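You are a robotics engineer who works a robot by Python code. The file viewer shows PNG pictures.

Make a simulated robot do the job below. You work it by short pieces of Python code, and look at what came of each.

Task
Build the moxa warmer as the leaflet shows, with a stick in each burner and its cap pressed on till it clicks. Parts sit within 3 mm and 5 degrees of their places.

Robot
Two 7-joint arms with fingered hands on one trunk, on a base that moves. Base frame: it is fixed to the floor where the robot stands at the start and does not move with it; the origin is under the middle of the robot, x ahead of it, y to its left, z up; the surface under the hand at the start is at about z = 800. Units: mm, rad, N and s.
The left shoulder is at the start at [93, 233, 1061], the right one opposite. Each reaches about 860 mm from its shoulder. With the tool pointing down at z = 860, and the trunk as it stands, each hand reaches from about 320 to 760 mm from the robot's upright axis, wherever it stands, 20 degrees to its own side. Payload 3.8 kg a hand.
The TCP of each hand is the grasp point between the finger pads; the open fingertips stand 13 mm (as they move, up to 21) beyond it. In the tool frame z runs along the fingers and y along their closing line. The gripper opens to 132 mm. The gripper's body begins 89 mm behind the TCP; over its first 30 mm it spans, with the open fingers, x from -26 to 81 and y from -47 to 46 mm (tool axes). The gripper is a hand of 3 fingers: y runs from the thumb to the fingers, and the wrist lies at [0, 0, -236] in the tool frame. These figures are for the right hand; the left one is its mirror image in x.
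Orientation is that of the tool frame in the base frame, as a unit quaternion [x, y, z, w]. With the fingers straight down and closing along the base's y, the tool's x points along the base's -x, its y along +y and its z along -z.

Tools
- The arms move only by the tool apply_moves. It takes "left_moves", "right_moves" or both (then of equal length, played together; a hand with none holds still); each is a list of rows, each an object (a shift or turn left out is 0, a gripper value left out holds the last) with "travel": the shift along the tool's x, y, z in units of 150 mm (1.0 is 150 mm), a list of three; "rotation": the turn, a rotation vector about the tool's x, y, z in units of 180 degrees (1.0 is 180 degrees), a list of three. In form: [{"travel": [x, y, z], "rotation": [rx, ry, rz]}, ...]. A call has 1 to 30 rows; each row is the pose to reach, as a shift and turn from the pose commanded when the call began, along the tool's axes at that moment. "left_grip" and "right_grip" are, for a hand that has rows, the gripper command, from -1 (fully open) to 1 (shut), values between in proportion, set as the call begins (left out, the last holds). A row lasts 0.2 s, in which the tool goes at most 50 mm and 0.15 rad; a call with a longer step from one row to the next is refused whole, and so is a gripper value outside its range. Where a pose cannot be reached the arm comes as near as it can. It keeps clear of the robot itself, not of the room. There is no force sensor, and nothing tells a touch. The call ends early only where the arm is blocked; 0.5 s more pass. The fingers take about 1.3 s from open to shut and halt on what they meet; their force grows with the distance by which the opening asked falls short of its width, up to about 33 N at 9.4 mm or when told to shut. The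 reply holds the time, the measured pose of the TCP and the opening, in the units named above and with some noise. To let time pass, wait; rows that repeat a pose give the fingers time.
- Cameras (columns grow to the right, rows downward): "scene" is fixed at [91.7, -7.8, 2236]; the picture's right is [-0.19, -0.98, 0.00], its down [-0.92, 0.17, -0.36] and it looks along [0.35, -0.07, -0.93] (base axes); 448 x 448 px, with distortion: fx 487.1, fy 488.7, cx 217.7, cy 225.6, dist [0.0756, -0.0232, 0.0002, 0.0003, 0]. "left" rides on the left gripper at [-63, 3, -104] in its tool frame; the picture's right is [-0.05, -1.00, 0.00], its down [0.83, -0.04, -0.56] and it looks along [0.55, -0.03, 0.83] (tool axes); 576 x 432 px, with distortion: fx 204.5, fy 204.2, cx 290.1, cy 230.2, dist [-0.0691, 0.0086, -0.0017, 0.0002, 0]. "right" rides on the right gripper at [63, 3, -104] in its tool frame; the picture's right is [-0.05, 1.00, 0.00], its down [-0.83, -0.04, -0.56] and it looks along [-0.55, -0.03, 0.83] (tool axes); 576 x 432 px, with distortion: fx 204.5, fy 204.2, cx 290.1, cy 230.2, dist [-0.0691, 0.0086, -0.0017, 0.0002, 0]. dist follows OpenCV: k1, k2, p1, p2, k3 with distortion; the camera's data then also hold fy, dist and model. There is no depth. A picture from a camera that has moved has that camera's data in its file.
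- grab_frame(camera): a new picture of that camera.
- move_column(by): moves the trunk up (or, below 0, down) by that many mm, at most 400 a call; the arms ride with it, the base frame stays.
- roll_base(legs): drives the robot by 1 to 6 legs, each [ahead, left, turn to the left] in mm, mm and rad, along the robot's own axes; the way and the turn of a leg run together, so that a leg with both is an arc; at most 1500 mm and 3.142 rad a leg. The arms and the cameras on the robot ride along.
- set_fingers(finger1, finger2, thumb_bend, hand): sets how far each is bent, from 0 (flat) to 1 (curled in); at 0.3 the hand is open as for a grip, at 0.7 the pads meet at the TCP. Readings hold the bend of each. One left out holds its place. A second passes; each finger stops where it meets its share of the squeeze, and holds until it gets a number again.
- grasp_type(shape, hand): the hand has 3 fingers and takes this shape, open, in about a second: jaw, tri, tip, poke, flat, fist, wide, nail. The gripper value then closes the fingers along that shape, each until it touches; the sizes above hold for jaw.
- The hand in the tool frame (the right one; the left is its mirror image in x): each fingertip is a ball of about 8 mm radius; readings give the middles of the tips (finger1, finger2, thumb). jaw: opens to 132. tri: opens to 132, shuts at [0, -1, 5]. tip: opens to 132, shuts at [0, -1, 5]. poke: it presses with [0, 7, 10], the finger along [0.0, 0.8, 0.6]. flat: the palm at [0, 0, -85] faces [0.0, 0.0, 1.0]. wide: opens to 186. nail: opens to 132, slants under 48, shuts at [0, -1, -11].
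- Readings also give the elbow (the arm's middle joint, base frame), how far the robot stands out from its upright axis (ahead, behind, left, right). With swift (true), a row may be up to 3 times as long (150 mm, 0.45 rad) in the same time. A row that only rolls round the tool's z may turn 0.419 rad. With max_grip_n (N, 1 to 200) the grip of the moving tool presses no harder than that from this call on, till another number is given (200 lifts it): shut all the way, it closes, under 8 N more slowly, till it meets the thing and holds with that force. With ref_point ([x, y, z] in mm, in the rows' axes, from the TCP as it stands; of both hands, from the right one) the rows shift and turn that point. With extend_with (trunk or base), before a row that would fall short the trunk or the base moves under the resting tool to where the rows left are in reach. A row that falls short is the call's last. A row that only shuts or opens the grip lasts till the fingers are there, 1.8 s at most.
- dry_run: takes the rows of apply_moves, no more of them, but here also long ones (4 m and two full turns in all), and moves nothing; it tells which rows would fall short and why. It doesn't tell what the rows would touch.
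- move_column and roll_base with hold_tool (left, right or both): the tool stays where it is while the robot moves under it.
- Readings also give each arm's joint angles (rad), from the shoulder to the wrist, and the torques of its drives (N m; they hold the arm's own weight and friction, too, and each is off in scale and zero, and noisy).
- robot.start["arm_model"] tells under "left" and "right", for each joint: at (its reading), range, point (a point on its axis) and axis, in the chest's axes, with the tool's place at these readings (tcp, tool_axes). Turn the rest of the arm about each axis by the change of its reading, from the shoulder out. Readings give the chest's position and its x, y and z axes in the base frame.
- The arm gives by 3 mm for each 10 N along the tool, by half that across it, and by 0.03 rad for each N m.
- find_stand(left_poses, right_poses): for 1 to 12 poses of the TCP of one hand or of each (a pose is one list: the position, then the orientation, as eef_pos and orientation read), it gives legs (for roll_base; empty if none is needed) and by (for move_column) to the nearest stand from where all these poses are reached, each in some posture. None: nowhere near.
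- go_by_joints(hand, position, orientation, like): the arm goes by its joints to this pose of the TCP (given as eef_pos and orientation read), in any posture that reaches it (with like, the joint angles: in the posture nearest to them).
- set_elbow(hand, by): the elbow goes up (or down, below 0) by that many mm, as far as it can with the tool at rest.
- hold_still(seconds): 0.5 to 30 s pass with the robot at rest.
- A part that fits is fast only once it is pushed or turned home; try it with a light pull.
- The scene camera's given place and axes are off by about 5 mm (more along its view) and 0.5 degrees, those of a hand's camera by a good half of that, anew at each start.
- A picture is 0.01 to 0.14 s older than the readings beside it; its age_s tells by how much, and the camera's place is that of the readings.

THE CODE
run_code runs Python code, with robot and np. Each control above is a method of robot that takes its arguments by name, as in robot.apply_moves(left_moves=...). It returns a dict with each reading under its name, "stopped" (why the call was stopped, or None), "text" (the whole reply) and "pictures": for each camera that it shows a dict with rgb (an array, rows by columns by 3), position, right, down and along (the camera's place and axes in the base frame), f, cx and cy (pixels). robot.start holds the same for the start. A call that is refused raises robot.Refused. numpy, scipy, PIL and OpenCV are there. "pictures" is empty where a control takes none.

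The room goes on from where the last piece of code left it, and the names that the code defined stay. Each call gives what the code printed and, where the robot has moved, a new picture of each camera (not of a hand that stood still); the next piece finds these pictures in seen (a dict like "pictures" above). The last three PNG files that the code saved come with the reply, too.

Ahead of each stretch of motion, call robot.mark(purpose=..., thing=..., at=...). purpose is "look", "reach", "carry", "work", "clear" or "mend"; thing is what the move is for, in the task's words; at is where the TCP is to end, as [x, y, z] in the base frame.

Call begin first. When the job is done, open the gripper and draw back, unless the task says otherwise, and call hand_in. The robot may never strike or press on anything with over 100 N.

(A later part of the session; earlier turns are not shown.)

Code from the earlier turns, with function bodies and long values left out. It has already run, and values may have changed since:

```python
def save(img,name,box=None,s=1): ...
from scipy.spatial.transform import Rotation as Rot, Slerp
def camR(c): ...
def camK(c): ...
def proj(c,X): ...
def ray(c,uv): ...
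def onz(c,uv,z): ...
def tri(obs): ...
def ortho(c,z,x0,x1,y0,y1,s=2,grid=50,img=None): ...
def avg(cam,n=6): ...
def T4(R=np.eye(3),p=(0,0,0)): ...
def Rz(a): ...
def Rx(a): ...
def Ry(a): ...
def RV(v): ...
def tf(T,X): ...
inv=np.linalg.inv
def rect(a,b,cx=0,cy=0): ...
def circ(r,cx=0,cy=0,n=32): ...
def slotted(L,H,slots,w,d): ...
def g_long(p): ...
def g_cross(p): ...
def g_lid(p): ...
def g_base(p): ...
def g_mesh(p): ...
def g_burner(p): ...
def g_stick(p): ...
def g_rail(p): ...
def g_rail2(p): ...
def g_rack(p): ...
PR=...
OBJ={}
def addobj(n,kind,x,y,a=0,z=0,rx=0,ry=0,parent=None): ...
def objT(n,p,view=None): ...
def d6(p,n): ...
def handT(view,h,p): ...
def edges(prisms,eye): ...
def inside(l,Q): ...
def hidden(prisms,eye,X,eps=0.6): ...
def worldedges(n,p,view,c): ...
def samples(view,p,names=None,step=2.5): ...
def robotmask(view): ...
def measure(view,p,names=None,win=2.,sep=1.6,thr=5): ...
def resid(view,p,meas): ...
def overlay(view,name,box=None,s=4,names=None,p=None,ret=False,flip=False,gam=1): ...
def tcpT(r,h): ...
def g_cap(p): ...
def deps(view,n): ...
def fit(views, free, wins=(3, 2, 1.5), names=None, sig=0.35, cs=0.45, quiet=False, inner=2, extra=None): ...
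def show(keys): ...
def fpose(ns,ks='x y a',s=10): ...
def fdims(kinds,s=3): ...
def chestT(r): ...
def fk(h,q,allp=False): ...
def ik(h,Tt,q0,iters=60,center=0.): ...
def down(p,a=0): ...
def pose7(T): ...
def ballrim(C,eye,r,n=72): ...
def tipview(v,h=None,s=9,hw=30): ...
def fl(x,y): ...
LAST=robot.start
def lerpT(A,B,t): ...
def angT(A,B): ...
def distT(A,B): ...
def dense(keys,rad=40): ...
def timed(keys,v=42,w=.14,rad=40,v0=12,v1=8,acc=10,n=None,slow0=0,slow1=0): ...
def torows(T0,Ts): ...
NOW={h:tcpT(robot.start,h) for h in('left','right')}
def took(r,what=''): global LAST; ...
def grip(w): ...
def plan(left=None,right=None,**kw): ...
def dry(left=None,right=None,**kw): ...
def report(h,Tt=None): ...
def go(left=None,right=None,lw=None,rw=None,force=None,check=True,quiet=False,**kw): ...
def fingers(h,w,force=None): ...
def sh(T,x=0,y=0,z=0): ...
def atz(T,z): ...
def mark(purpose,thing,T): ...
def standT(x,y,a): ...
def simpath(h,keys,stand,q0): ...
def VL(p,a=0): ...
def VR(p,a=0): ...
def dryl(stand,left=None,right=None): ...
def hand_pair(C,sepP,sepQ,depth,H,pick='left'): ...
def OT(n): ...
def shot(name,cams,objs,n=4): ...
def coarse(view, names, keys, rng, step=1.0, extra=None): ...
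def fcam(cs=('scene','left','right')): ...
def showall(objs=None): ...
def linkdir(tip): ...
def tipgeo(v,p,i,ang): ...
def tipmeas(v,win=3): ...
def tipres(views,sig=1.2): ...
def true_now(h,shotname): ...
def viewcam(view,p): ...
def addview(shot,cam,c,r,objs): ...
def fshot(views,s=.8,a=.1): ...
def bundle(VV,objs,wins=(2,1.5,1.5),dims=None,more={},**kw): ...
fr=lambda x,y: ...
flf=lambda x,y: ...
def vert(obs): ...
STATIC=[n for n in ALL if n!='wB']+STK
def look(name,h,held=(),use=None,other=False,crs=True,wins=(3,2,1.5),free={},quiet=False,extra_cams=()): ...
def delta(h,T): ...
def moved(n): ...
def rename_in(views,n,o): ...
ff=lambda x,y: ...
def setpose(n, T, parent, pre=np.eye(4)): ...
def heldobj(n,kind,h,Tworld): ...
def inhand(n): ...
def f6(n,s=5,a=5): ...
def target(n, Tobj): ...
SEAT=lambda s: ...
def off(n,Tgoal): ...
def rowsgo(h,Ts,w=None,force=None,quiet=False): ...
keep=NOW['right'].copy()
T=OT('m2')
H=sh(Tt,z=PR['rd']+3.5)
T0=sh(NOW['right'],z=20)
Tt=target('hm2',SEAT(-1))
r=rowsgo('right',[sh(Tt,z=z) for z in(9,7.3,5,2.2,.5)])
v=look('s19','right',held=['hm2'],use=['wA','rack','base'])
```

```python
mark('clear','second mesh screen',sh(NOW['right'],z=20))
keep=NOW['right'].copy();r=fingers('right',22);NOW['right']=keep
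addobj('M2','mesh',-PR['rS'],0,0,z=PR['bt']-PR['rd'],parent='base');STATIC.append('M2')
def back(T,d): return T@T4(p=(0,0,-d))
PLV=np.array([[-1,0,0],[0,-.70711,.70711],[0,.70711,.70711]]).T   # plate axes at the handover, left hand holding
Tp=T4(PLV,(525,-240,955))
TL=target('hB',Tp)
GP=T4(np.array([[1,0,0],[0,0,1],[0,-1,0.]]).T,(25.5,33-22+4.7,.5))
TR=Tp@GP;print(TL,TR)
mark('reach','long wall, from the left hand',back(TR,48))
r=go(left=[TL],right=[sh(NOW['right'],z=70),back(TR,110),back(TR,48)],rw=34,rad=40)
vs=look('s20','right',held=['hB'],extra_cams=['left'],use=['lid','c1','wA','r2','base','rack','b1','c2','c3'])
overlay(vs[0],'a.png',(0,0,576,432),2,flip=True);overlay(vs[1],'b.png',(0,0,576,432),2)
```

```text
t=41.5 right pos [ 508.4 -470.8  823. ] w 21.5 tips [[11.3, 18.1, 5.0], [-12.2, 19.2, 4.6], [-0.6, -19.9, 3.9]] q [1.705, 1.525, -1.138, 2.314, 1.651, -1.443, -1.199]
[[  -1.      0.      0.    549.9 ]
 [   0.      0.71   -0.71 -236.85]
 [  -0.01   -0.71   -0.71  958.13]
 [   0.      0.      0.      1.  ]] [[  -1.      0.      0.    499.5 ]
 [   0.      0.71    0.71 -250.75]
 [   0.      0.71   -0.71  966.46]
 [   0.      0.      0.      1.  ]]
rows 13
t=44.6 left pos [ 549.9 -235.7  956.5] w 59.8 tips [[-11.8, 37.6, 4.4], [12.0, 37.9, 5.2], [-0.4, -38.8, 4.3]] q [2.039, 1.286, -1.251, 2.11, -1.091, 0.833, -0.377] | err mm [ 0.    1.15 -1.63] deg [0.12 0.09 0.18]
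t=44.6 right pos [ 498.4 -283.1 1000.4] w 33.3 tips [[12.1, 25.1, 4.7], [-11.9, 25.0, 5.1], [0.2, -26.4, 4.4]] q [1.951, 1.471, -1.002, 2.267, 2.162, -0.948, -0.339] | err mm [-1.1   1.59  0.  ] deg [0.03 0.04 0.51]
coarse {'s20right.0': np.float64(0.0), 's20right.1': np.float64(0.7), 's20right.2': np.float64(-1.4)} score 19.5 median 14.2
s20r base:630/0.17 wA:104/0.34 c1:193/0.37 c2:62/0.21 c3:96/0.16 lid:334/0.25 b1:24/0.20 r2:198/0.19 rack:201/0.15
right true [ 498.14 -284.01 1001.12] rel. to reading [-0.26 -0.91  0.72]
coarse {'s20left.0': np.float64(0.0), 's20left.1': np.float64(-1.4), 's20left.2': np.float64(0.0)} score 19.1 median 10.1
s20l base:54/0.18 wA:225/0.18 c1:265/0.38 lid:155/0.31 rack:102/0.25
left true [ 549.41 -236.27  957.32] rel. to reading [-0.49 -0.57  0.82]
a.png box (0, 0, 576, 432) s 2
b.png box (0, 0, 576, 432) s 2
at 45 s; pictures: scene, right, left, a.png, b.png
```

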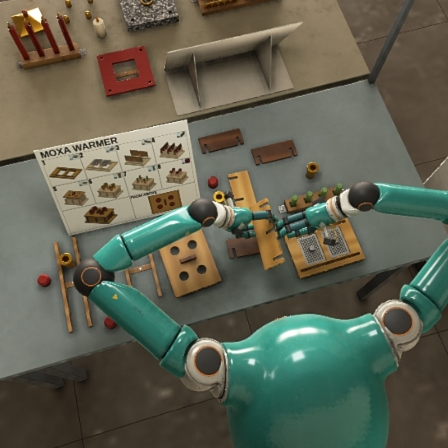

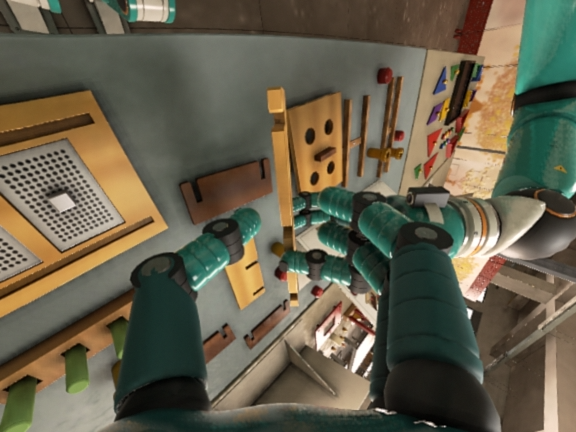

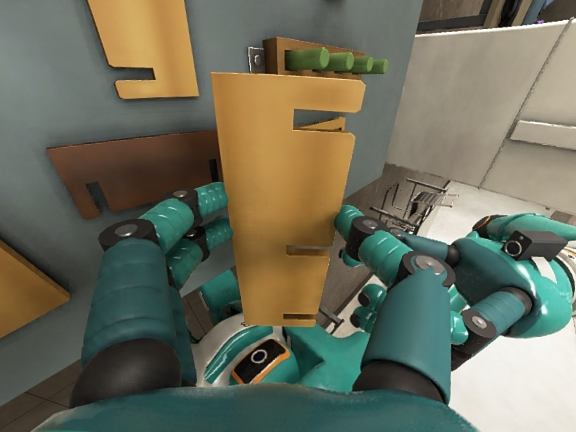

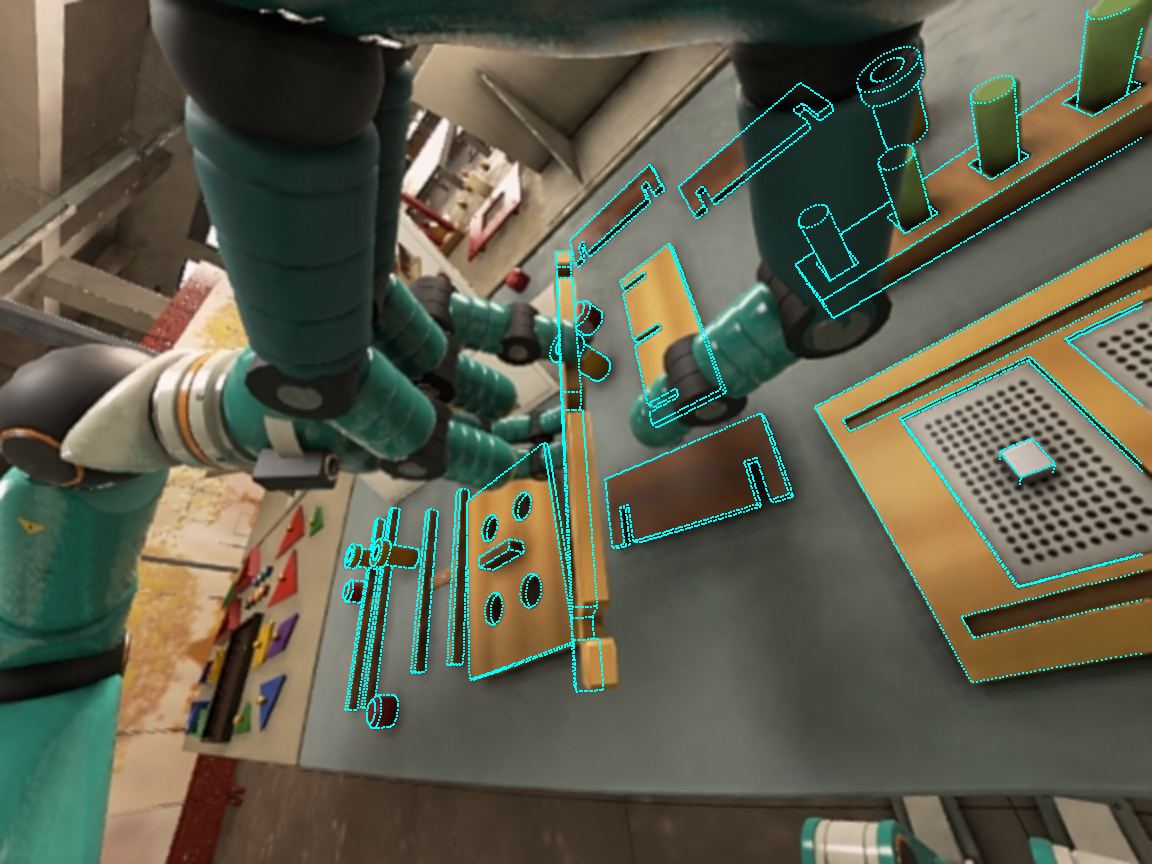

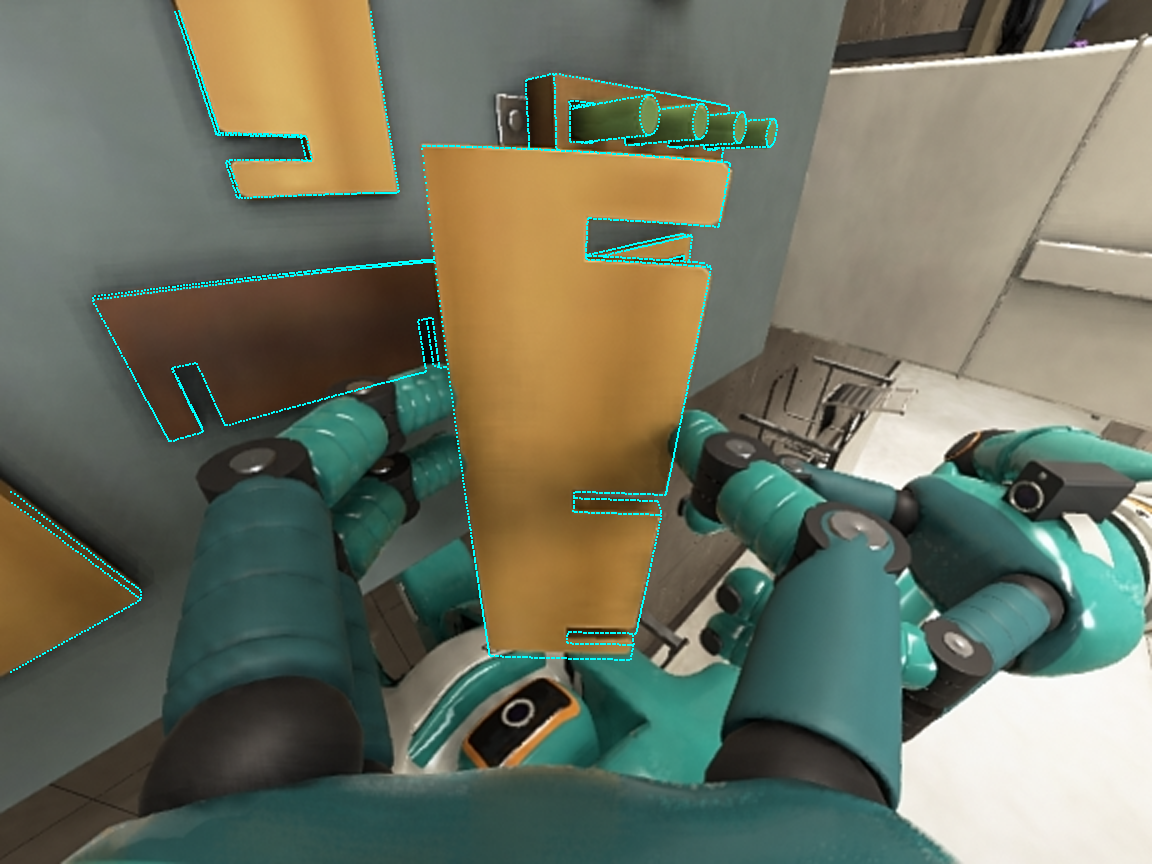

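```python
def fork(n,new,views):
    OBJ[new]=dict(OBJ[n])
    for s in('x','y','z','a','rx','ry'): PR[new+'.'+s]=PR[n+'.'+s]
    rename_in(views,n,new);return new
fork('hB','hB2',vs)
fit([vs[1]],f6('hB2'),wins=(4,3,2),names=['hB2']);show(f6('hB2'))
fit(vs,f6('hB2'),wins=(4,3,2,1.5),names=['hB2']);show(f6('hB2'))
fit(vs,{**f6('hB2'),**fshot(vs,1.2,.15)},wins=(2,1.5));show(f6('hB2'));show(fshot(vs))
for h,v in zip(('right','left'),vs): NOW[h]=handT(v,h,PR)
print(OT('hB2'));print(inv(NOW['right'])@OT('hB2'))
overlay(vs[0],'a.png',(230,75,350,320),4,names=['hB2'],flip=True);overlay(vs[1],'b.png',(200,60,380,340),3,names=['hB2'])
```

```text
s20l hB2:352/0.16
hB2.x=24.78(0.03) hB2.y=-0.19(0.06) hB2.z=5.20(0.09) hB2.a=-0.16(0.04) hB2.rx=0.63(0.32) hB2.ry=-1.04(0.07)
s20r hB2:273/0.42
s20l hB2:349/0.25
hB2.x=24.79(0.03) hB2.y=-0.28(0.05) hB2.z=5.62(0.06) hB2.a=-0.17(0.04) hB2.rx=-0.17(0.12) hB2.ry=-1.25(0.05)
s20r base:630/0.21 wA:104/0.32 c1:194/0.32 c2:62/0.20 c3:96/0.17 lid:350/0.25 b1:23/0.22 b2:36/0.67 b3:108/0.28 b4:87/0.47 k1:47/0.17 k2:78/0.32 k3:59/0.33 r1:209/0.26 r2:197/0.18 rack:201/0.09 t2:25/0.53 t3:52/0.52 t4:36/0.47 M1:158/0.15 M2:19/0.80 hB2:276/0.35
s20l base:52/0.37 wA:225/0.20 c1:263/0.40 lid:150/0.14 rack:101/0.32 t1:61/0.50 t2:53/0.46 t3:51/0.31 t4:50/0.29 hB2:350/0.18
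hB2.x=24.79(0.03) hB2.y=-0.28(0.05) hB2.z=5.22(0.07) hB2.a=-0.18(0.04) hB2.rx=-0.10(0.11) hB2.ry=-1.07(0.05)
s20left.0=-0.38(0.12) s20left.1=-1.27(0.09) s20left.2=0.45(0.07) s20left.3=-0.04(0.03) s20left.4=-0.15(0.04) s20left.5=-0.08(0.03) s20right.0=-0.15(0.09) s20right.1=-0.14(0.09) s20right.2=-1.35(0.06) s20right.3=-0.07(0.01) s20right.4=-0.04(0.02) s20right.5=0.05(0.02)
[[  -1.      0.     -0.03  524.57]
 [  -0.02   -0.71    0.7  -240.57]
 [  -0.02    0.7     0.71  953.51]
 [   0.      0.      0.      1.  ]]
[[  1.     0.     0.02 -26.78]
 [ -0.02  -0.     1.    -3.45]
 [  0.    -1.    -0.    64.11]
 [  0.     0.     0.     1.  ]]
a.png box (230, 75, 350, 320) s 4
b.png box (200, 60, 380, 340) s 3
at 45 s; pictures: a.png, b.png
```

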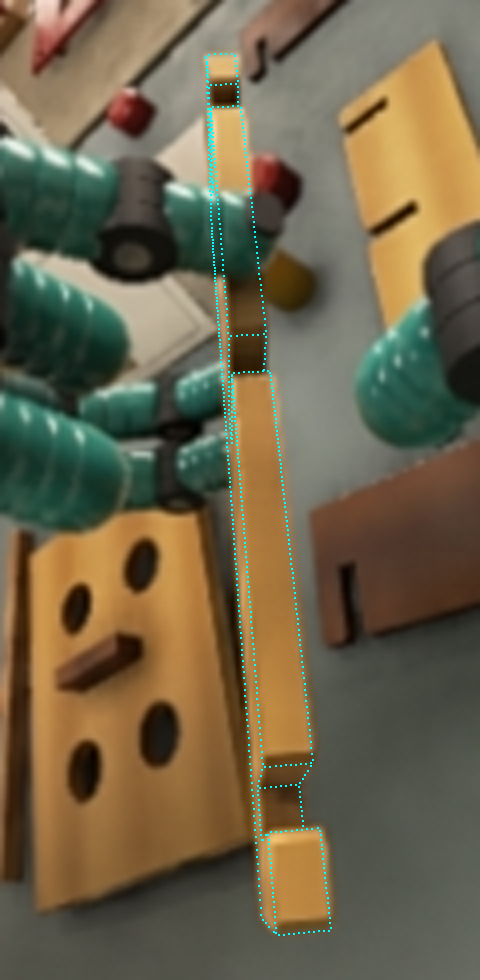

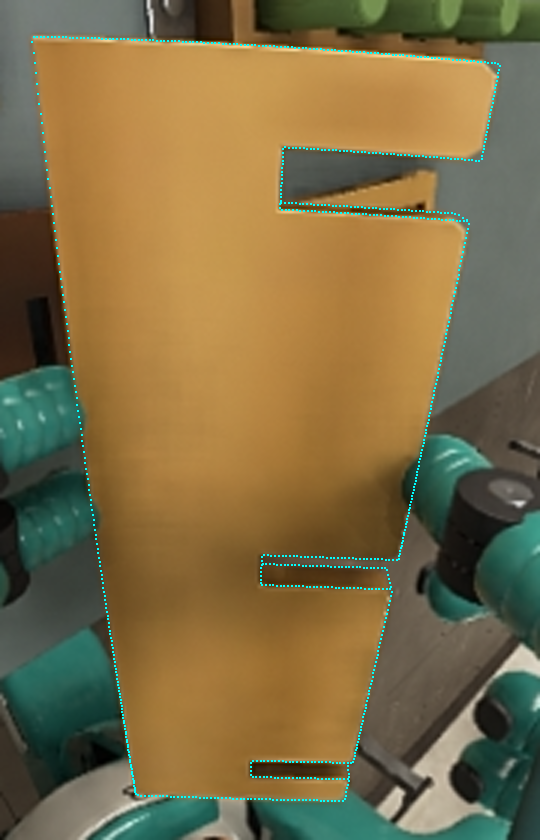

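```python
fit(vs,{**f6('hB2'),**fshot(vs,1.2,.15),'t':(None,1)},wins=(2,1.5,1.5),quiet=True);show(['t']);show(f6('hB2'))
for h,v in zip(('right','left'),vs): NOW[h]=handT(v,h,PR)
Tp=OT('hB2');TR=Tp@GP;keepL=NOW['left'].copy()
mark('reach','long wall, from the left hand',TR)
r=go(right=[back(TR,28),TR],v=20,v1=6,rad=12)
vs=look('s21','right',held=['hB2'],extra_cams=['left'],use=['lid','c1','wA','r2','base','rack','b1','c2','c3'],quiet=True)
fit(vs,fshot(vs,1.2,.15),wins=(3,2,1.5),quiet=True)
for h,v in zip(('right','left'),vs): NOW[h]=handT(v,h,PR)
M=inv(NOW['right'])@OT('hB2')@GP;print('grasp frame in the hand',M[:3,3],np.degrees(Rot.from_matrix(M[:3,:3]).as_rotvec()))
```

```text
t=7.48(0.09)
hB2.x=24.79(0.03) hB2.y=-0.28(0.05) hB2.z=5.20(0.08) hB2.a=-0.18(0.04) hB2.rx=-0.12(0.12) hB2.ry=-1.07(0.05)
rows 4
t=45.8 right pos [ 500.7 -252.5  962. ] w 33.3 tips [[12.1, 25.1, 4.7], [-11.9, 25.0, 5.1], [0.2, -26.4, 4.4]] q [1.948, 1.367, -1.101, 2.293, 1.986, -0.855, -0.25] | err mm [ 1.62 -0.64 -2.49] deg [-0.58  0.03 -0.12]
coarse {'s21right.0': np.float64(0.7), 's21right.1': np.float64(0.0), 's21right.2': np.float64(-0.7)} score 19.7 median 13.8
right true [ 499.88 -252.91  963.37] rel. to reading [-0.82 -0.41  1.37]
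coarse {'s21left.0': np.float64(0.0), 's21left.1': np.float64(-1.4), 's21left.2': np.float64(0.0)} score 18.7 median 9.7
left true [ 549.29 -236.1   957.46] rel. to reading [-0.41 -0.6   0.96]
grasp frame in the hand [ 0.71  1.68 -0.03] [-0.35 -0.12 -0.14]
at 46 s; pictures: scene, right
```

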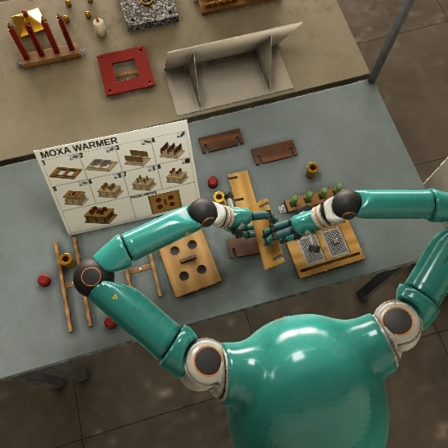

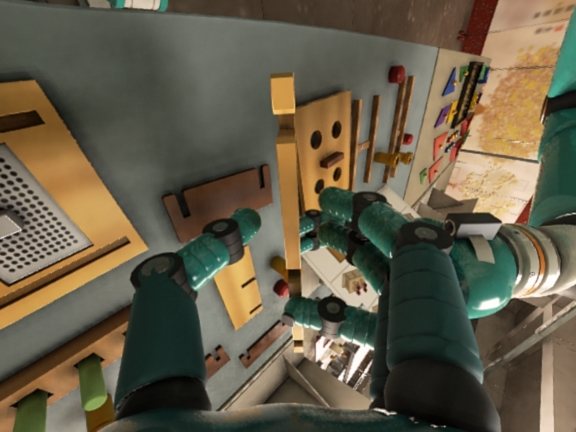

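```python
keep=dict(NOW);Tp=OT('hB2')
r=fingers('right',0,30);NOW.update(keep)
heldobj('gB','long','right',Tp)
vs=look('s22','right',held=['gB'],extra_cams=['left'],use=['lid','c1','wA','r2','base','rack','b1','c2','c3'],quiet=True,crs=False)
fit(vs,f6('gB'),wins=(5,4,3,2,1.5),names=['gB']);show(f6('gB'));print(r['right_bend'],r['left_grip_width'])
overlay(vs[0],'a.png',(200,55,400,370),3,names=['gB'],flip=True);overlay(vs[1],'b.png',(170,60,450,340),3,names=['gB'])
```

```text
t=47.7 right pos [ 500.5 -252.5  961.9] w 4.3 tips [[12.1, 10.4, 4.9], [-11.3, 9.9, 4.8], [0.8, -9.0, 2.6]] q [1.946, 1.365, -1.103, 2.293, 1.984, -0.853, -0.248]
right true [ 499.99 -252.48  963.03] rel. to reading [-0.51  0.02  1.13]
left true [ 549.38 -236.55  957.97] rel. to reading [-0.32 -0.55  1.37]
s22r gB:371/0.44
s22l gB:320/0.25
gB.x=-24.75(0.03) gB.y=1.03(0.08) gB.z=14.43(0.06) gB.a=-0.78(0.04) gB.rx=-0.15(0.15) gB.ry=-0.06(0.04)
[0.69, 0.69, 0.69] 59.9
a.png box (200, 55, 400, 370) s 3
b.png box (170, 60, 450, 340) s 3
at 48 s; pictures: scene, right, a.png, b.png
```

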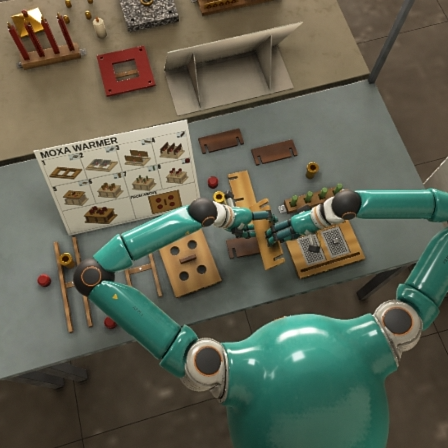

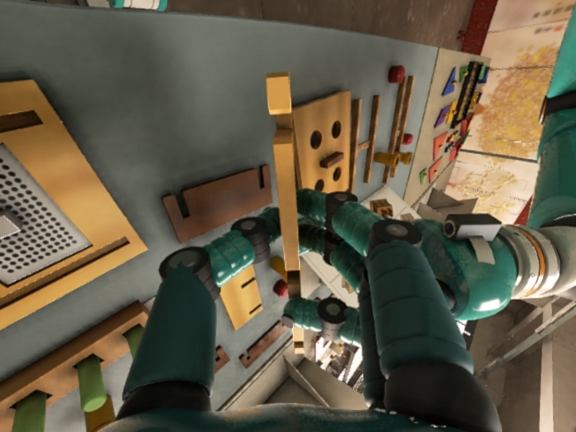

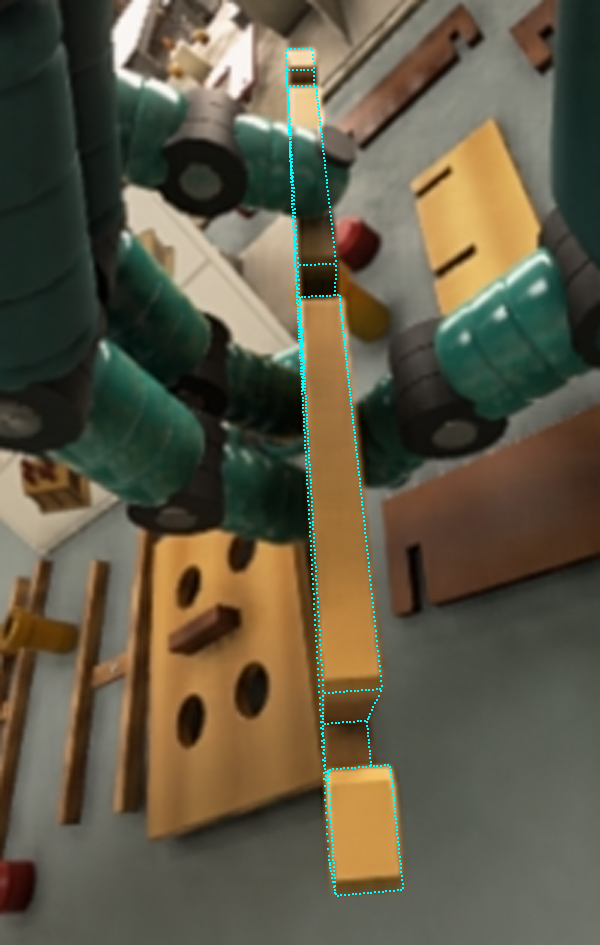

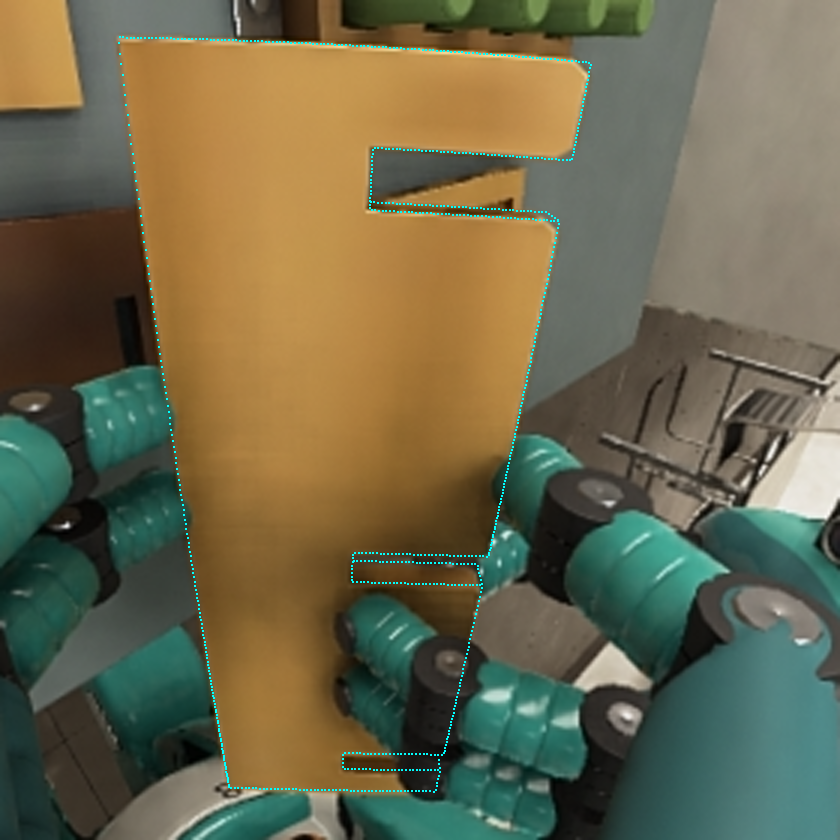

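```python
keep=dict(NOW)
mark('clear','long wall',back(NOW['left'],60))
r=fingers('left',84);NOW.update(keep)
r=go(left=[back(NOW['left'],60)],v=30,v0=10,v1=14);NOW['right']=keep['right']
vs=look('s23','right',held=['gB'],extra_cams=['left'],use=['lid','c1','wA','r2','base','rack','b1','c2','c3'],quiet=True)
fork('gB','gB2',vs)
fit(vs,f6('gB2'),wins=(6,5,4,3,2,1.5),names=['gB2']);show(f6('gB2'));report('right')
overlay(vs[0],'a.png',(200,55,400,370),3,names=['gB2'],flip=True);overlay(vs[1],'b.png',(170,30,450,310),3,names=['gB2'])
```

```text
t=48.8 left pos [ 549.8 -235.5  956.4] w 81.7 tips [[-11.3, 49.4, 5.2], [11.8, 49.4, 4.3], [0.0, -51.2, 3.0]] q [2.035, 1.285, -1.25, 2.107, -1.084, 0.836, -0.391]
rows 4
t=50.0 left pos [ 547.5 -193.7 1000.8] w 82.2 tips [[-11.5, 49.8, 5.0], [11.8, 49.4, 4.3], [0.0, -51.2, 3.0]] q [2.044, 1.407, -1.152, 2.087, -0.929, 0.962, -0.489] | err mm [-1.98  0.41  0.41] deg [-0.01 -0.04  0.06]
coarse {'s23right.0': np.float64(0.7), 's23right.1': np.float64(1.4), 's23right.2': np.float64(-0.7)} score 19.9 median 13.7
right true [ 499.97 -252.68  963.09] rel. to reading [-0.63  0.12  1.09]
coarse {'s23left.0': np.float64(-0.7), 's23left.1': np.float64(-0.7), 's23left.2': np.float64(0.7)} score 19.0 median 11.6
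left true [ 548.43 -194.39 1001.21] rel. to reading [ 0.93 -0.69  0.41]
s23r gB2:251/0.58
s23l gB2:310/0.23
gB2.x=-24.70(0.05) gB2.y=0.56(0.13) gB2.z=14.87(0.06) gB2.a=-0.37(0.04) gB2.rx=1.63(0.22) gB2.ry=0.40(0.06)
t=50.0 right pos [ 500.6 -252.8  962. ] w 4.2 tips [[12.1, 10.4, 4.9], [-11.3, 9.9, 4.8], [0.8, -9.0, 2.6]] q [1.948, 1.365, -1.103, 2.292, 1.984, -0.855, -0.248]
a.png box (200, 55, 400, 370) s 3
b.png box (170, 30, 450, 310) s 3
at 50 s; pictures: scene, left, a.png, b.png
```

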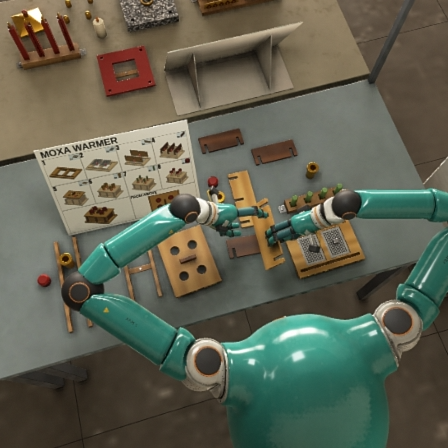

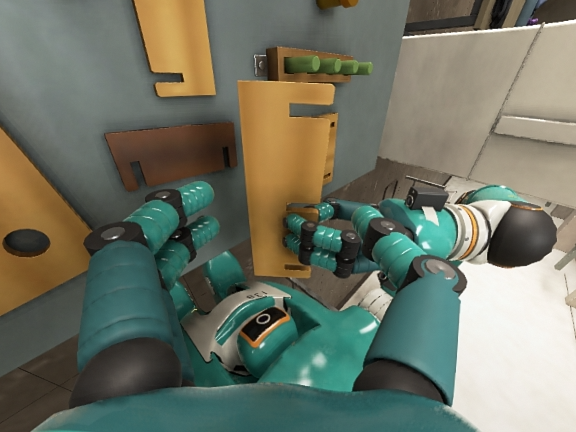

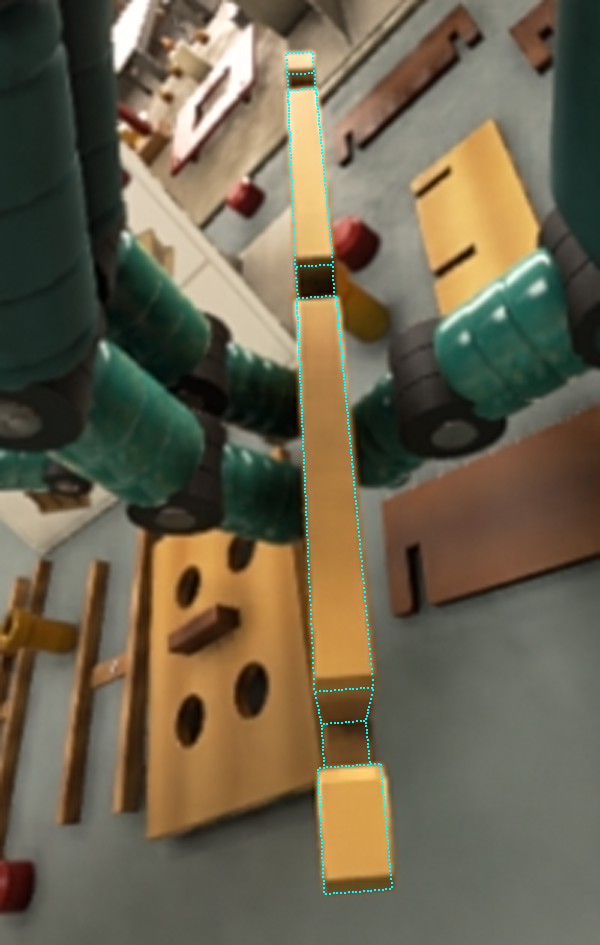

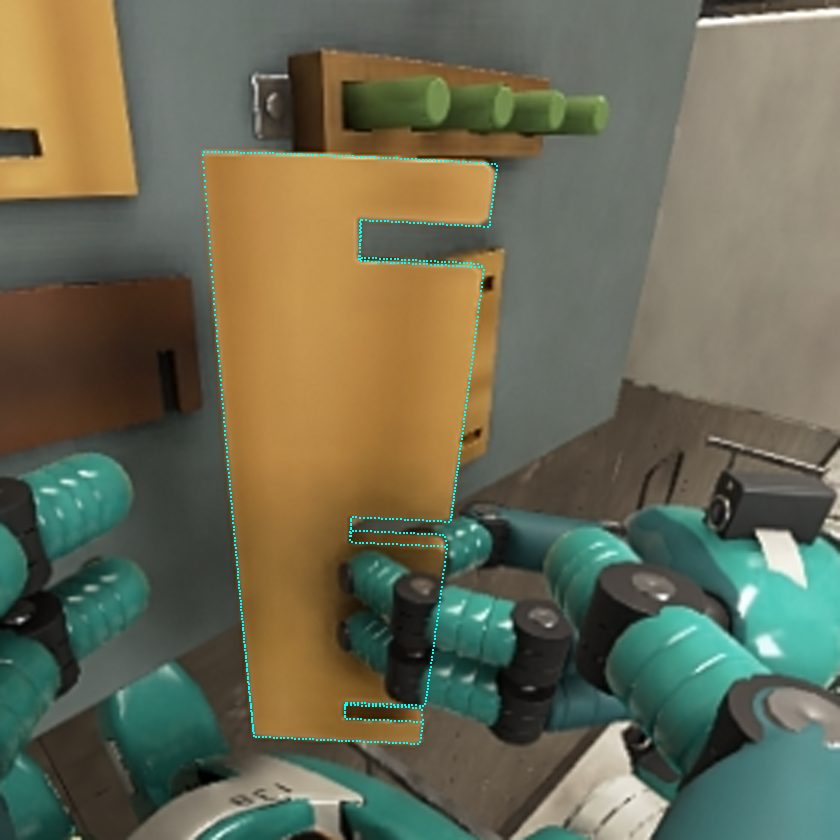

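```python
def slotted(L,H,slots,w,d,c=1.6):
    pts=[[-L/2,-H/2],[L/2,-H/2],[L/2,H/2-c],[L/2-c,H/2]]
    for s in sorted(slots,reverse=True): pts+=[[s+w/2+c,H/2],[s+w/2,H/2-c],[s+w/2,H/2-d],[s-w/2,H/2-d],[s-w/2,H/2-c],[s-w/2-c,H/2]]
    return np.array(pts+[[-L/2+c,H/2],[-L/2,H/2-c]],float)
def edges(prisms,eye):
    E=[]
    for loops,z0,z1,fl in prisms:
        if 'ne' in fl: continue
        for li,l in enumerate(loops):
            n=len(l); nx=np.roll(l,-1,0)
            for z,ok in((z1,'nt' not in fl and not('no' in fl and li==0)),(z0,'nb' not in fl and (li==0 or n<30 or z1-z0<10))):
                if ok: E.append(np.concatenate([l,np.full((n,1),z),nx,np.full((n,1),z)],1))
            if n<30: E.append(np.concatenate([l,np.full((n,1),z0),l,np.full((n,1),z1)],1))
            elif li==0:
                c=l.mean(0);r=np.linalg.norm(l[0]-c);d=eye[:2]-c;D=np.linalg.norm(d)
                a0=np.arctan2(d[1],d[0]);da=np.arccos(min(r/D,1.))
                for s in(-1,1):
                    q=c+r*np.array([np.cos(a0+s*da),np.sin(a0+s*da)]);E.append(np.array([[*q,z0,*q,z1]]))
    return np.concatenate(E).reshape(-1,2,3)
def hidden(prisms,eye,X,eps=0.6):
    D=eye-X;Ln=np.linalg.norm(D,axis=1);D=D/Ln[:,None];H=np.zeros(len(X),bool)
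    for loops,z0,z1,fl in prisms:
        with np.errstate(all='ignore'):
            for z in(z0,z1):
                t=(z-X[:,2])/D[:,2];Q=X+D*t[:,None];m=np.zeros(len(X),bool)
                for l in loops: m^=inside(l,Q)
                H|=m&(t>eps)&(t<Ln)
            for l in loops:
                e=np.roll(l,-1,0)-l
                den=D[:,0:1]*e[None,:,1]-D[:,1:2]*e[None,:,0]
                w=l[None]-X[:,None,:2]
                t=(w[...,0]*e[None,:,1]-w[...,1]*e[None,:,0])/den
                s=(w[...,0]*D[:,1:2]-w[...,1]*D[:,0:1])/den
                z=X[:,2:3]+D[:,2:3]*t
                H|=((t>(eps if len(l)<30 else 3))&(t<Ln[:,None])&(s>=0)&(s<=1)&(z>z0)&(z<z1)).any(1)
            # a point on an edge whose ray dives straight into the solid
            Q=X+D*1.0;m=np.zeros(len(X),bool)
            for l in loops: m^=inside(l,Q)
            if len(loops[0])<30: H|=m&(Q[:,2]>z0+1e-6)&(Q[:,2]<z1-1e-6)
    return H
fit(vs,{**f6('gB2'),**fshot(vs,1.2,.15),'t':(None,1)},wins=(2,1.5,1.5),quiet=True);show(f6('gB2'));show(['t'])
for h,v in zip(('right','left'),vs): NOW[h]=handT(v,h,PR)
UP=np.array([[1,0,0],[0,0,1],[0,-1,0.]]).T
GROOVE=lambda s,fl=0:OT('base')@T4(Rz(180*fl)@UP,(0,s*PR['gS'],PR['bt']-PR['rd']+PR['lH']/2))
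Tt=target('gB2',GROOVE(-1));H=sh(Tt,z=PR['rd']+5);print(Tt)
mark('carry','long wall',Tt)
mid=lerpT(NOW['right'],H,.3);mid[:3,3]=[505,-345,965]
keepL=NOW['left'].copy()
r=go(right=[mid,sh(H,z=55),H],v=35,v1=6,rad=35);NOW['left']=keepL
vs=look('s24','right',held=['gB2'],extra_cams=['left'],use=['c1','wA','base','rack','M1','M2'],quiet=True)
fork('gB2','gB3',vs)
fit(vs,f6('gB3'),wins=(6,5,4,3,2,1.5),names=['gB3']);show(f6('gB3'));off('gB3',GROOVE(-1))
overlay(vs[0],'a.png',(180,40,400,370),3,flip=True);overlay(vs[1],'b.png',None,None,names=['gB3','base'])
```

```text
gB2.x=-24.64(0.05) gB2.y=0.44(0.13) gB2.z=14.39(0.10) gB2.a=-0.44(0.04) gB2.rx=2.04(0.22) gB2.ry=0.43(0.06)
t=7.80(0.06)
[[  -0.1     0.99    0.03  553.49]
 [   1.      0.1    -0.   -399.9 ]
 [  -0.01    0.03   -1.    853.88]
 [   0.      0.      0.      1.  ]]
rows 15
t=53.4 right pos [ 552.4 -399.2  864.5] w 4.2 tips [[12.1, 10.4, 4.9], [-11.3, 9.9, 4.8], [0.8, -9.0, 2.6]] q [2.114, 1.285, -1.422, 2.145, 1.73, -1.449, 1.23] | err mm [-1.09  0.7  -0.38] deg [ 0.23 -0.38 -0.19]
coarse {'s24right.0': np.float64(-2.1), 's24right.1': np.float64(0.7), 's24right.2': np.float64(0.0)} score 15.9 median 8.8
right true [ 553.66 -400.98  864.04] rel. to reading [ 1.26 -1.78 -0.46]
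coarse {'s24left.0': np.float64(-0.7), 's24left.1': np.float64(-0.7), 's24left.2': np.float64(2.1)} score 19.6 median 13.0
left true [ 548.57 -194.66 1000.92] rel. to reading [ 1.07 -0.56  0.62]
s24r gB3:279/0.28
s24l gB3:119/0.16
gB3.x=-24.50(0.07) gB3.y=-0.06(0.11) gB3.z=13.77(0.12) gB3.a=-0.53(0.04) gB3.rx=3.09(0.18) gB3.ry=0.79(0.11)
gB3 vs goal: mm [-0.91 10.73 -0.45] deg [ 0.66 -0.09  0.47]
a.png box (180, 40, 400, 370) s 3
b.png box (238, 100, 377, 228) s 6.25
at 53 s; pictures: scene, right, a.png, b.png
```

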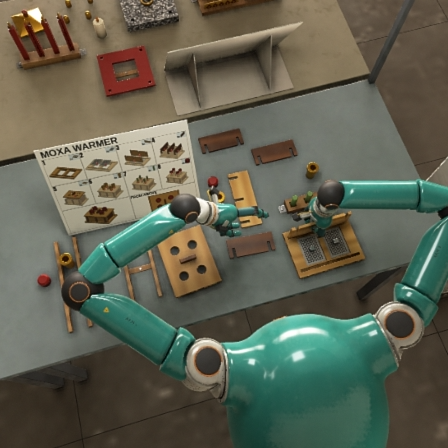

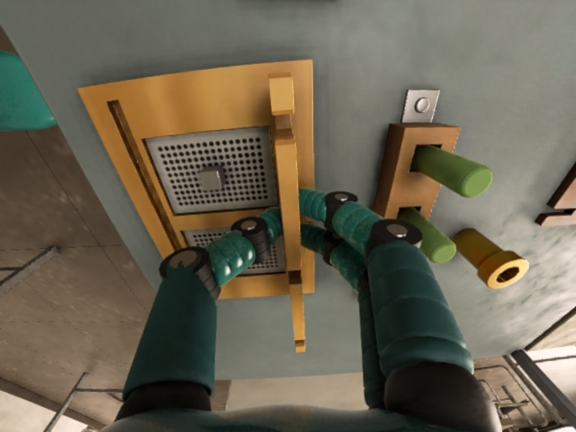

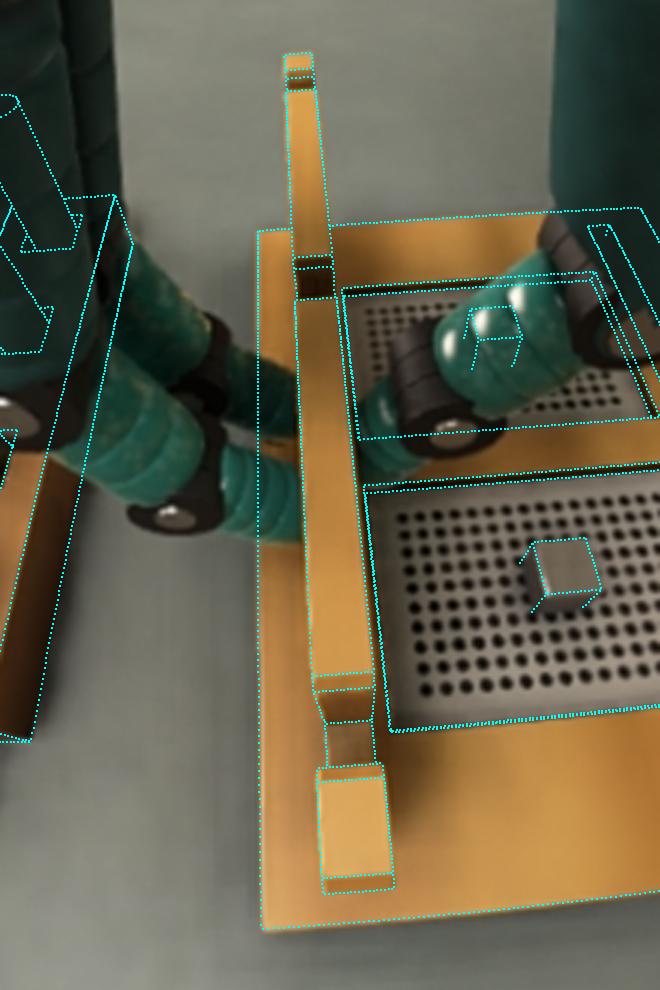

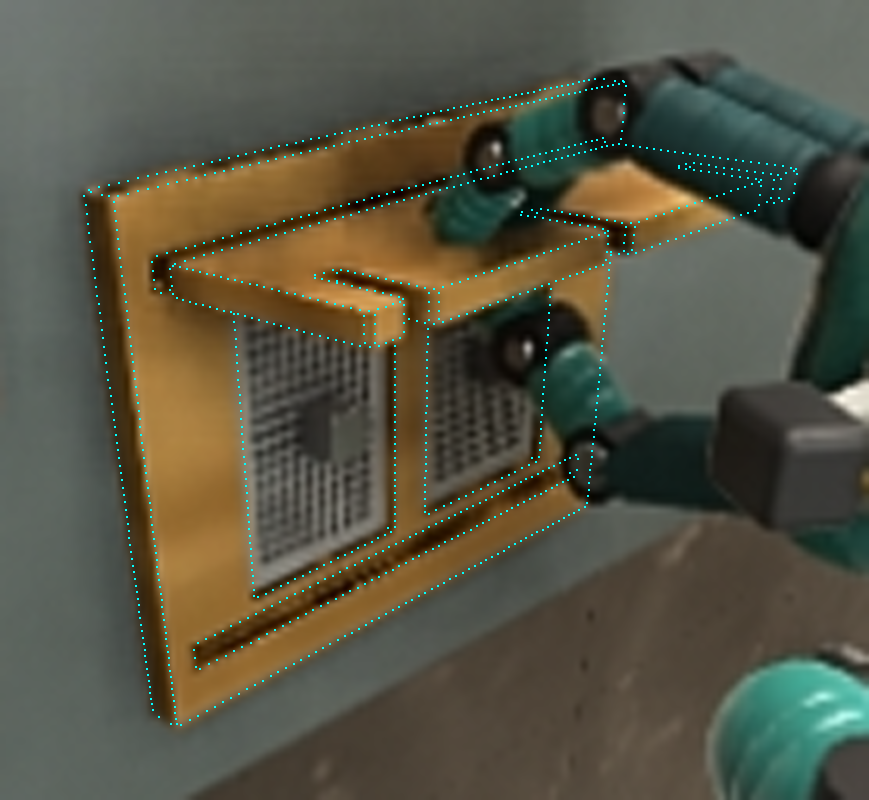

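```python
fit(vs,{**f6('gB3'),**fshot(vs,1.2,.15),'t':(None,.3)},wins=(2,1.5,1.5),quiet=True);show(f6('gB3'));show(['t'])
for h,v in zip(('right','left'),vs): NOW[h]=handT(v,h,PR)
off('gB3',GROOVE(-1))
CMD={h:NOW[h].copy() for h in NOW};SAMP={h:[] for h in NOW}
def sample(h):
    if SAMP[h] and np.allclose(SAMP[h][-1][0],CMD[h]): SAMP[h].pop()
    SAMP[h].append((CMD[h].copy(),NOW[h].copy()))
def EST(h,at=None):
    C=CMD[h];c=C[:3,3] if at is None else at;A=[];b=[]
    for Ck,Tk in SAMP[h]:
        w=np.sqrt(.25+.75*np.exp(-np.sum((Ck[:3,3]-c)**2)/2/90**2))
        r=Ck[:3,3]-C[:3,3];K=np.array([[0,r[2],-r[1]],[-r[2],0,r[0]],[r[1],-r[0],0]])
        A+=[np.c_[np.eye(3),K]*w/.7,np.c_[np.zeros((3,3)),np.eye(3)]*w/.0033]
        b+=[(Tk[:3,3]-Ck[:3,3])*w/.7,Rot.from_matrix(Tk[:3,:3]@Ck[:3,:3].T).as_rotvec()*w/.0033]
    x=np.linalg.lstsq(np.concatenate(A),np.concatenate(b),rcond=None)[0]
    return T4(Rot.from_rotvec(x[3:]).as_matrix()@C[:3,:3],C[:3,3]+x[:3])
for h in NOW: sample(h)
def send(Ts,base,extra={}):
    args={h+'_moves':torows(base[h],t) for h,t in Ts.items()}
    keep={h:NOW[h] for h in NOW if h not in Ts}
    r=took(robot.apply_moves(**args,**extra),'rows');NOW.update(keep)
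    for h,t in Ts.items():
        CMD[h]=CMD[h]@inv(base[h])@t[-1]
        if r['stopped']: CMD[h]=NOW[h].copy();SAMP[h]=[];sample(h)
    return r
def plan(left=None,right=None,base=None,**kw):
    ks={h:[(base or NOW)[h]]+list(k) for h,k in(('left',left),('right',right)) if k is not None}
    Ts={h:timed(k,**kw) for h,k in ks.items()};N=max(len(t) for t in Ts.values())
    return {h:(t if len(t)==N else timed(ks[h],**{**kw,'n':N})) for h,t in Ts.items()}
def go(left=None,right=None,lw=None,rw=None,force=None,check=True,quiet=False,only_dry=False,**kw):
    base={h:EST(h,k[-1][:3,3]) for h,k in(('left',left),('right',right)) if k is not None}
    Ts=plan(left,right,base,**kw);N=len(next(iter(Ts.values())))
    if check:
        sel=np.unique(np.linspace(0,N-1,min(N,30)).round().astype(int))
        d=robot.dry_run(**{h+'_moves':torows(base[h],[t[i] for i in sel]) for h,t in Ts.items()})
        if only_dry: print(N,d['text']);return
        if 'would fall short' in d['text']: raise RuntimeError(d['text'])
    nc=int(np.ceil(N/30));cuts=np.linspace(0,N,nc+1).round().astype(int)
    for a,b in zip(cuts,cuts[1:]):
        ex={}
        if a==0:
            if lw is not None: ex['left_grip']=grip(lw)
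            if rw is not None: ex['right_grip']=grip(rw)
            if force: ex['max_grip_n']=force
        r=send({h:t[a:b] for h,t in Ts.items()},base,ex)
        if r['stopped']: break
        base={h:t[b-1] for h,t in Ts.items()}
    if not quiet:
        print('rows',N)
        for h in Ts: report(h,Ts[h][-1])
    global GOAL
    for h in Ts: GOAL[h]=Ts[h][-1]
    return r
GOAL={}
def rowsgo(h,Ts,w=None,force=None,quiet=False):
    ex={}
    if w is not None: ex[h+'_grip']=grip(w)
    if force: ex['max_grip_n']=force
    r=send({h:Ts},{h:EST(h)},ex);GOAL[h]=Ts[-1]
    if not quiet: report(h,Ts[-1])
    return r
def fingers(h,w,force=None):
    args={h+'_moves':[dict(travel=[0,0,0])],h+'_grip':grip(w)}
    if force: args['max_grip_n']=force
    keep=dict(NOW);r=took(robot.apply_moves(**args),'grip');NOW.update(keep);report(h);return r
def look(name,h,held=(),use=None,crs=True,wins=(3,2,1.5),quiet=True,extra_cams=(),free=True):
    cams=[h]+list(extra_cams)
    vs=shot(name,cams,STATIC+list(held),n=3)
    for v in vs:
        g=v['cam']
        if g=='scene': continue
        ks=[name+g+'.%d'%i for i in range(6)]
        st=[n for n in (use or STATIC) if n in STATIC]
        if crs:
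            import io,contextlib
            with contextlib.redirect_stdout(io.StringIO()): coarse(v,st,ks[:3],3.5,.7)
        s=fit([v],{k:(0,1.5 if k[-1] in'012' else .15) for k in ks},wins=wins,names=st,quiet=quiet)
        NOW[g]=handT(v,g,PR);E=EST(g)
        print(g,'true',NOW[g][:3,3],'vs reading',NOW[g][:3,3]-LAST[g+'_eef_pos'],'vs aim',NOW[g][:3,3]-E[:3,3],np.degrees(Rot.from_matrix(NOW[g][:3,:3]@E[:3,:3].T).as_rotvec()),'fit',' '.join('%s:%.2f'%(k[1],x[1]) for k,x in s.items() if x[0]>30))
        if free: sample(g)
    return vs[0] if len(vs)==1 else vs
def wallpose(Tg,H,along,lift,tilt,lat=0,end=1,L=None):
    # wall pose with its low corner at 'along' inside the groove's end, 'lift' above its seat
    L=L or PR['lL'];c=np.array([end*L/2,-H/2,0]);R=Rz(-end*tilt)
    return Tg@T4(R,c+[-end*along,lift,lat]-R@c)
Tg=GROOVE(-1)
Ts=[target('gB3',wallpose(Tg,PR['lH'],1.2,z,t)) for z,t in((9,.9),(7.5,1.5),(6,1.5),(4.5,1.5),(3,1.5))]
mark('carry','long wall',target('gB3',Tg))
r=rowsgo('right',Ts)
vs=look('s25','right',held=['gB3'],extra_cams=['left'],use=['c1','wA','base','rack','M1','M2'],free=False)
fork('gB3','gB4',vs)
fit(vs,f6('gB4'),wins=(4,3,2,1.5),names=['gB4']);show(f6('gB4'));M=off('gB4',Tg)
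def corners(M,L,H): print('bottom corners (along, height, lateral):',tf(M,[L/2,-H/2,0])-[L/2,-H/2,0],tf(M,[-L/2,-H/2,0])-[-L/2,-H/2,0])
corners(M,PR['lL'],PR['lH'])
overlay(vs[1],'b.png',(238,100,377,200),7,names=['gB4','base']);save(vs[1]['c']['rgb'],'a.png',(238,100,377,200),7)
```

```text
gB3.x=-24.52(0.07) gB3.y=-0.00(0.11) gB3.z=13.81(0.12) gB3.a=-0.53(0.04) gB3.rx=3.06(0.19) gB3.ry=0.75(0.11)
t=7.93(0.05)
gB3 vs goal: mm [-0.88 10.72 -0.39] deg [ 0.6  -0.04  0.45]
t=54.8 right pos [ 555.3 -397.3  858.4] w 4.2 tips [[12.1, 10.4, 4.9], [-11.3, 9.9, 4.8], [0.8, -9.0, 2.6]] q [2.115, 1.253, -1.435, 2.14, 1.703, -1.466, 1.255] | err mm [1.56 2.58 0.41] deg [ 0.18  0.25 -0.15]
right true [ 555.42 -398.97  859.02] vs reading [ 0.12 -1.67  0.62] vs aim [1.68 0.91 1.04] [ 0.09  0.38 -0.02] fit base:0.20 rack:0.26 M1:0.37 M2:0.41
left true [ 548.35 -194.7  1001.06] vs reading [ 1.05 -0.7   0.76] vs aim [-0.48  0.15  0.28] [-0.   -0.08  0.04] fit base:0.21 wA:0.16 c1:0.34 rack:0.28 M1:0.16
s25r gB4:278/0.22
s25l gB4:121/0.21
gB4.x=-24.19(0.08) gB4.y=-0.45(0.12) gB4.z=14.08(0.12) gB4.a=-0.70(0.04) gB4.rx=4.43(0.21) gB4.ry=2.14(0.11)
gB4 vs goal: mm [0.77 6.15 1.25] deg [1.74 0.09 0.01]
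bottom corners (along, height, lateral): [0.78 6.19 0.1 ] [0.78 6.15 0.39]
b.png box (238, 100, 377, 200) s 7
at 55 s; pictures: scene, right, b.png, a.png
```

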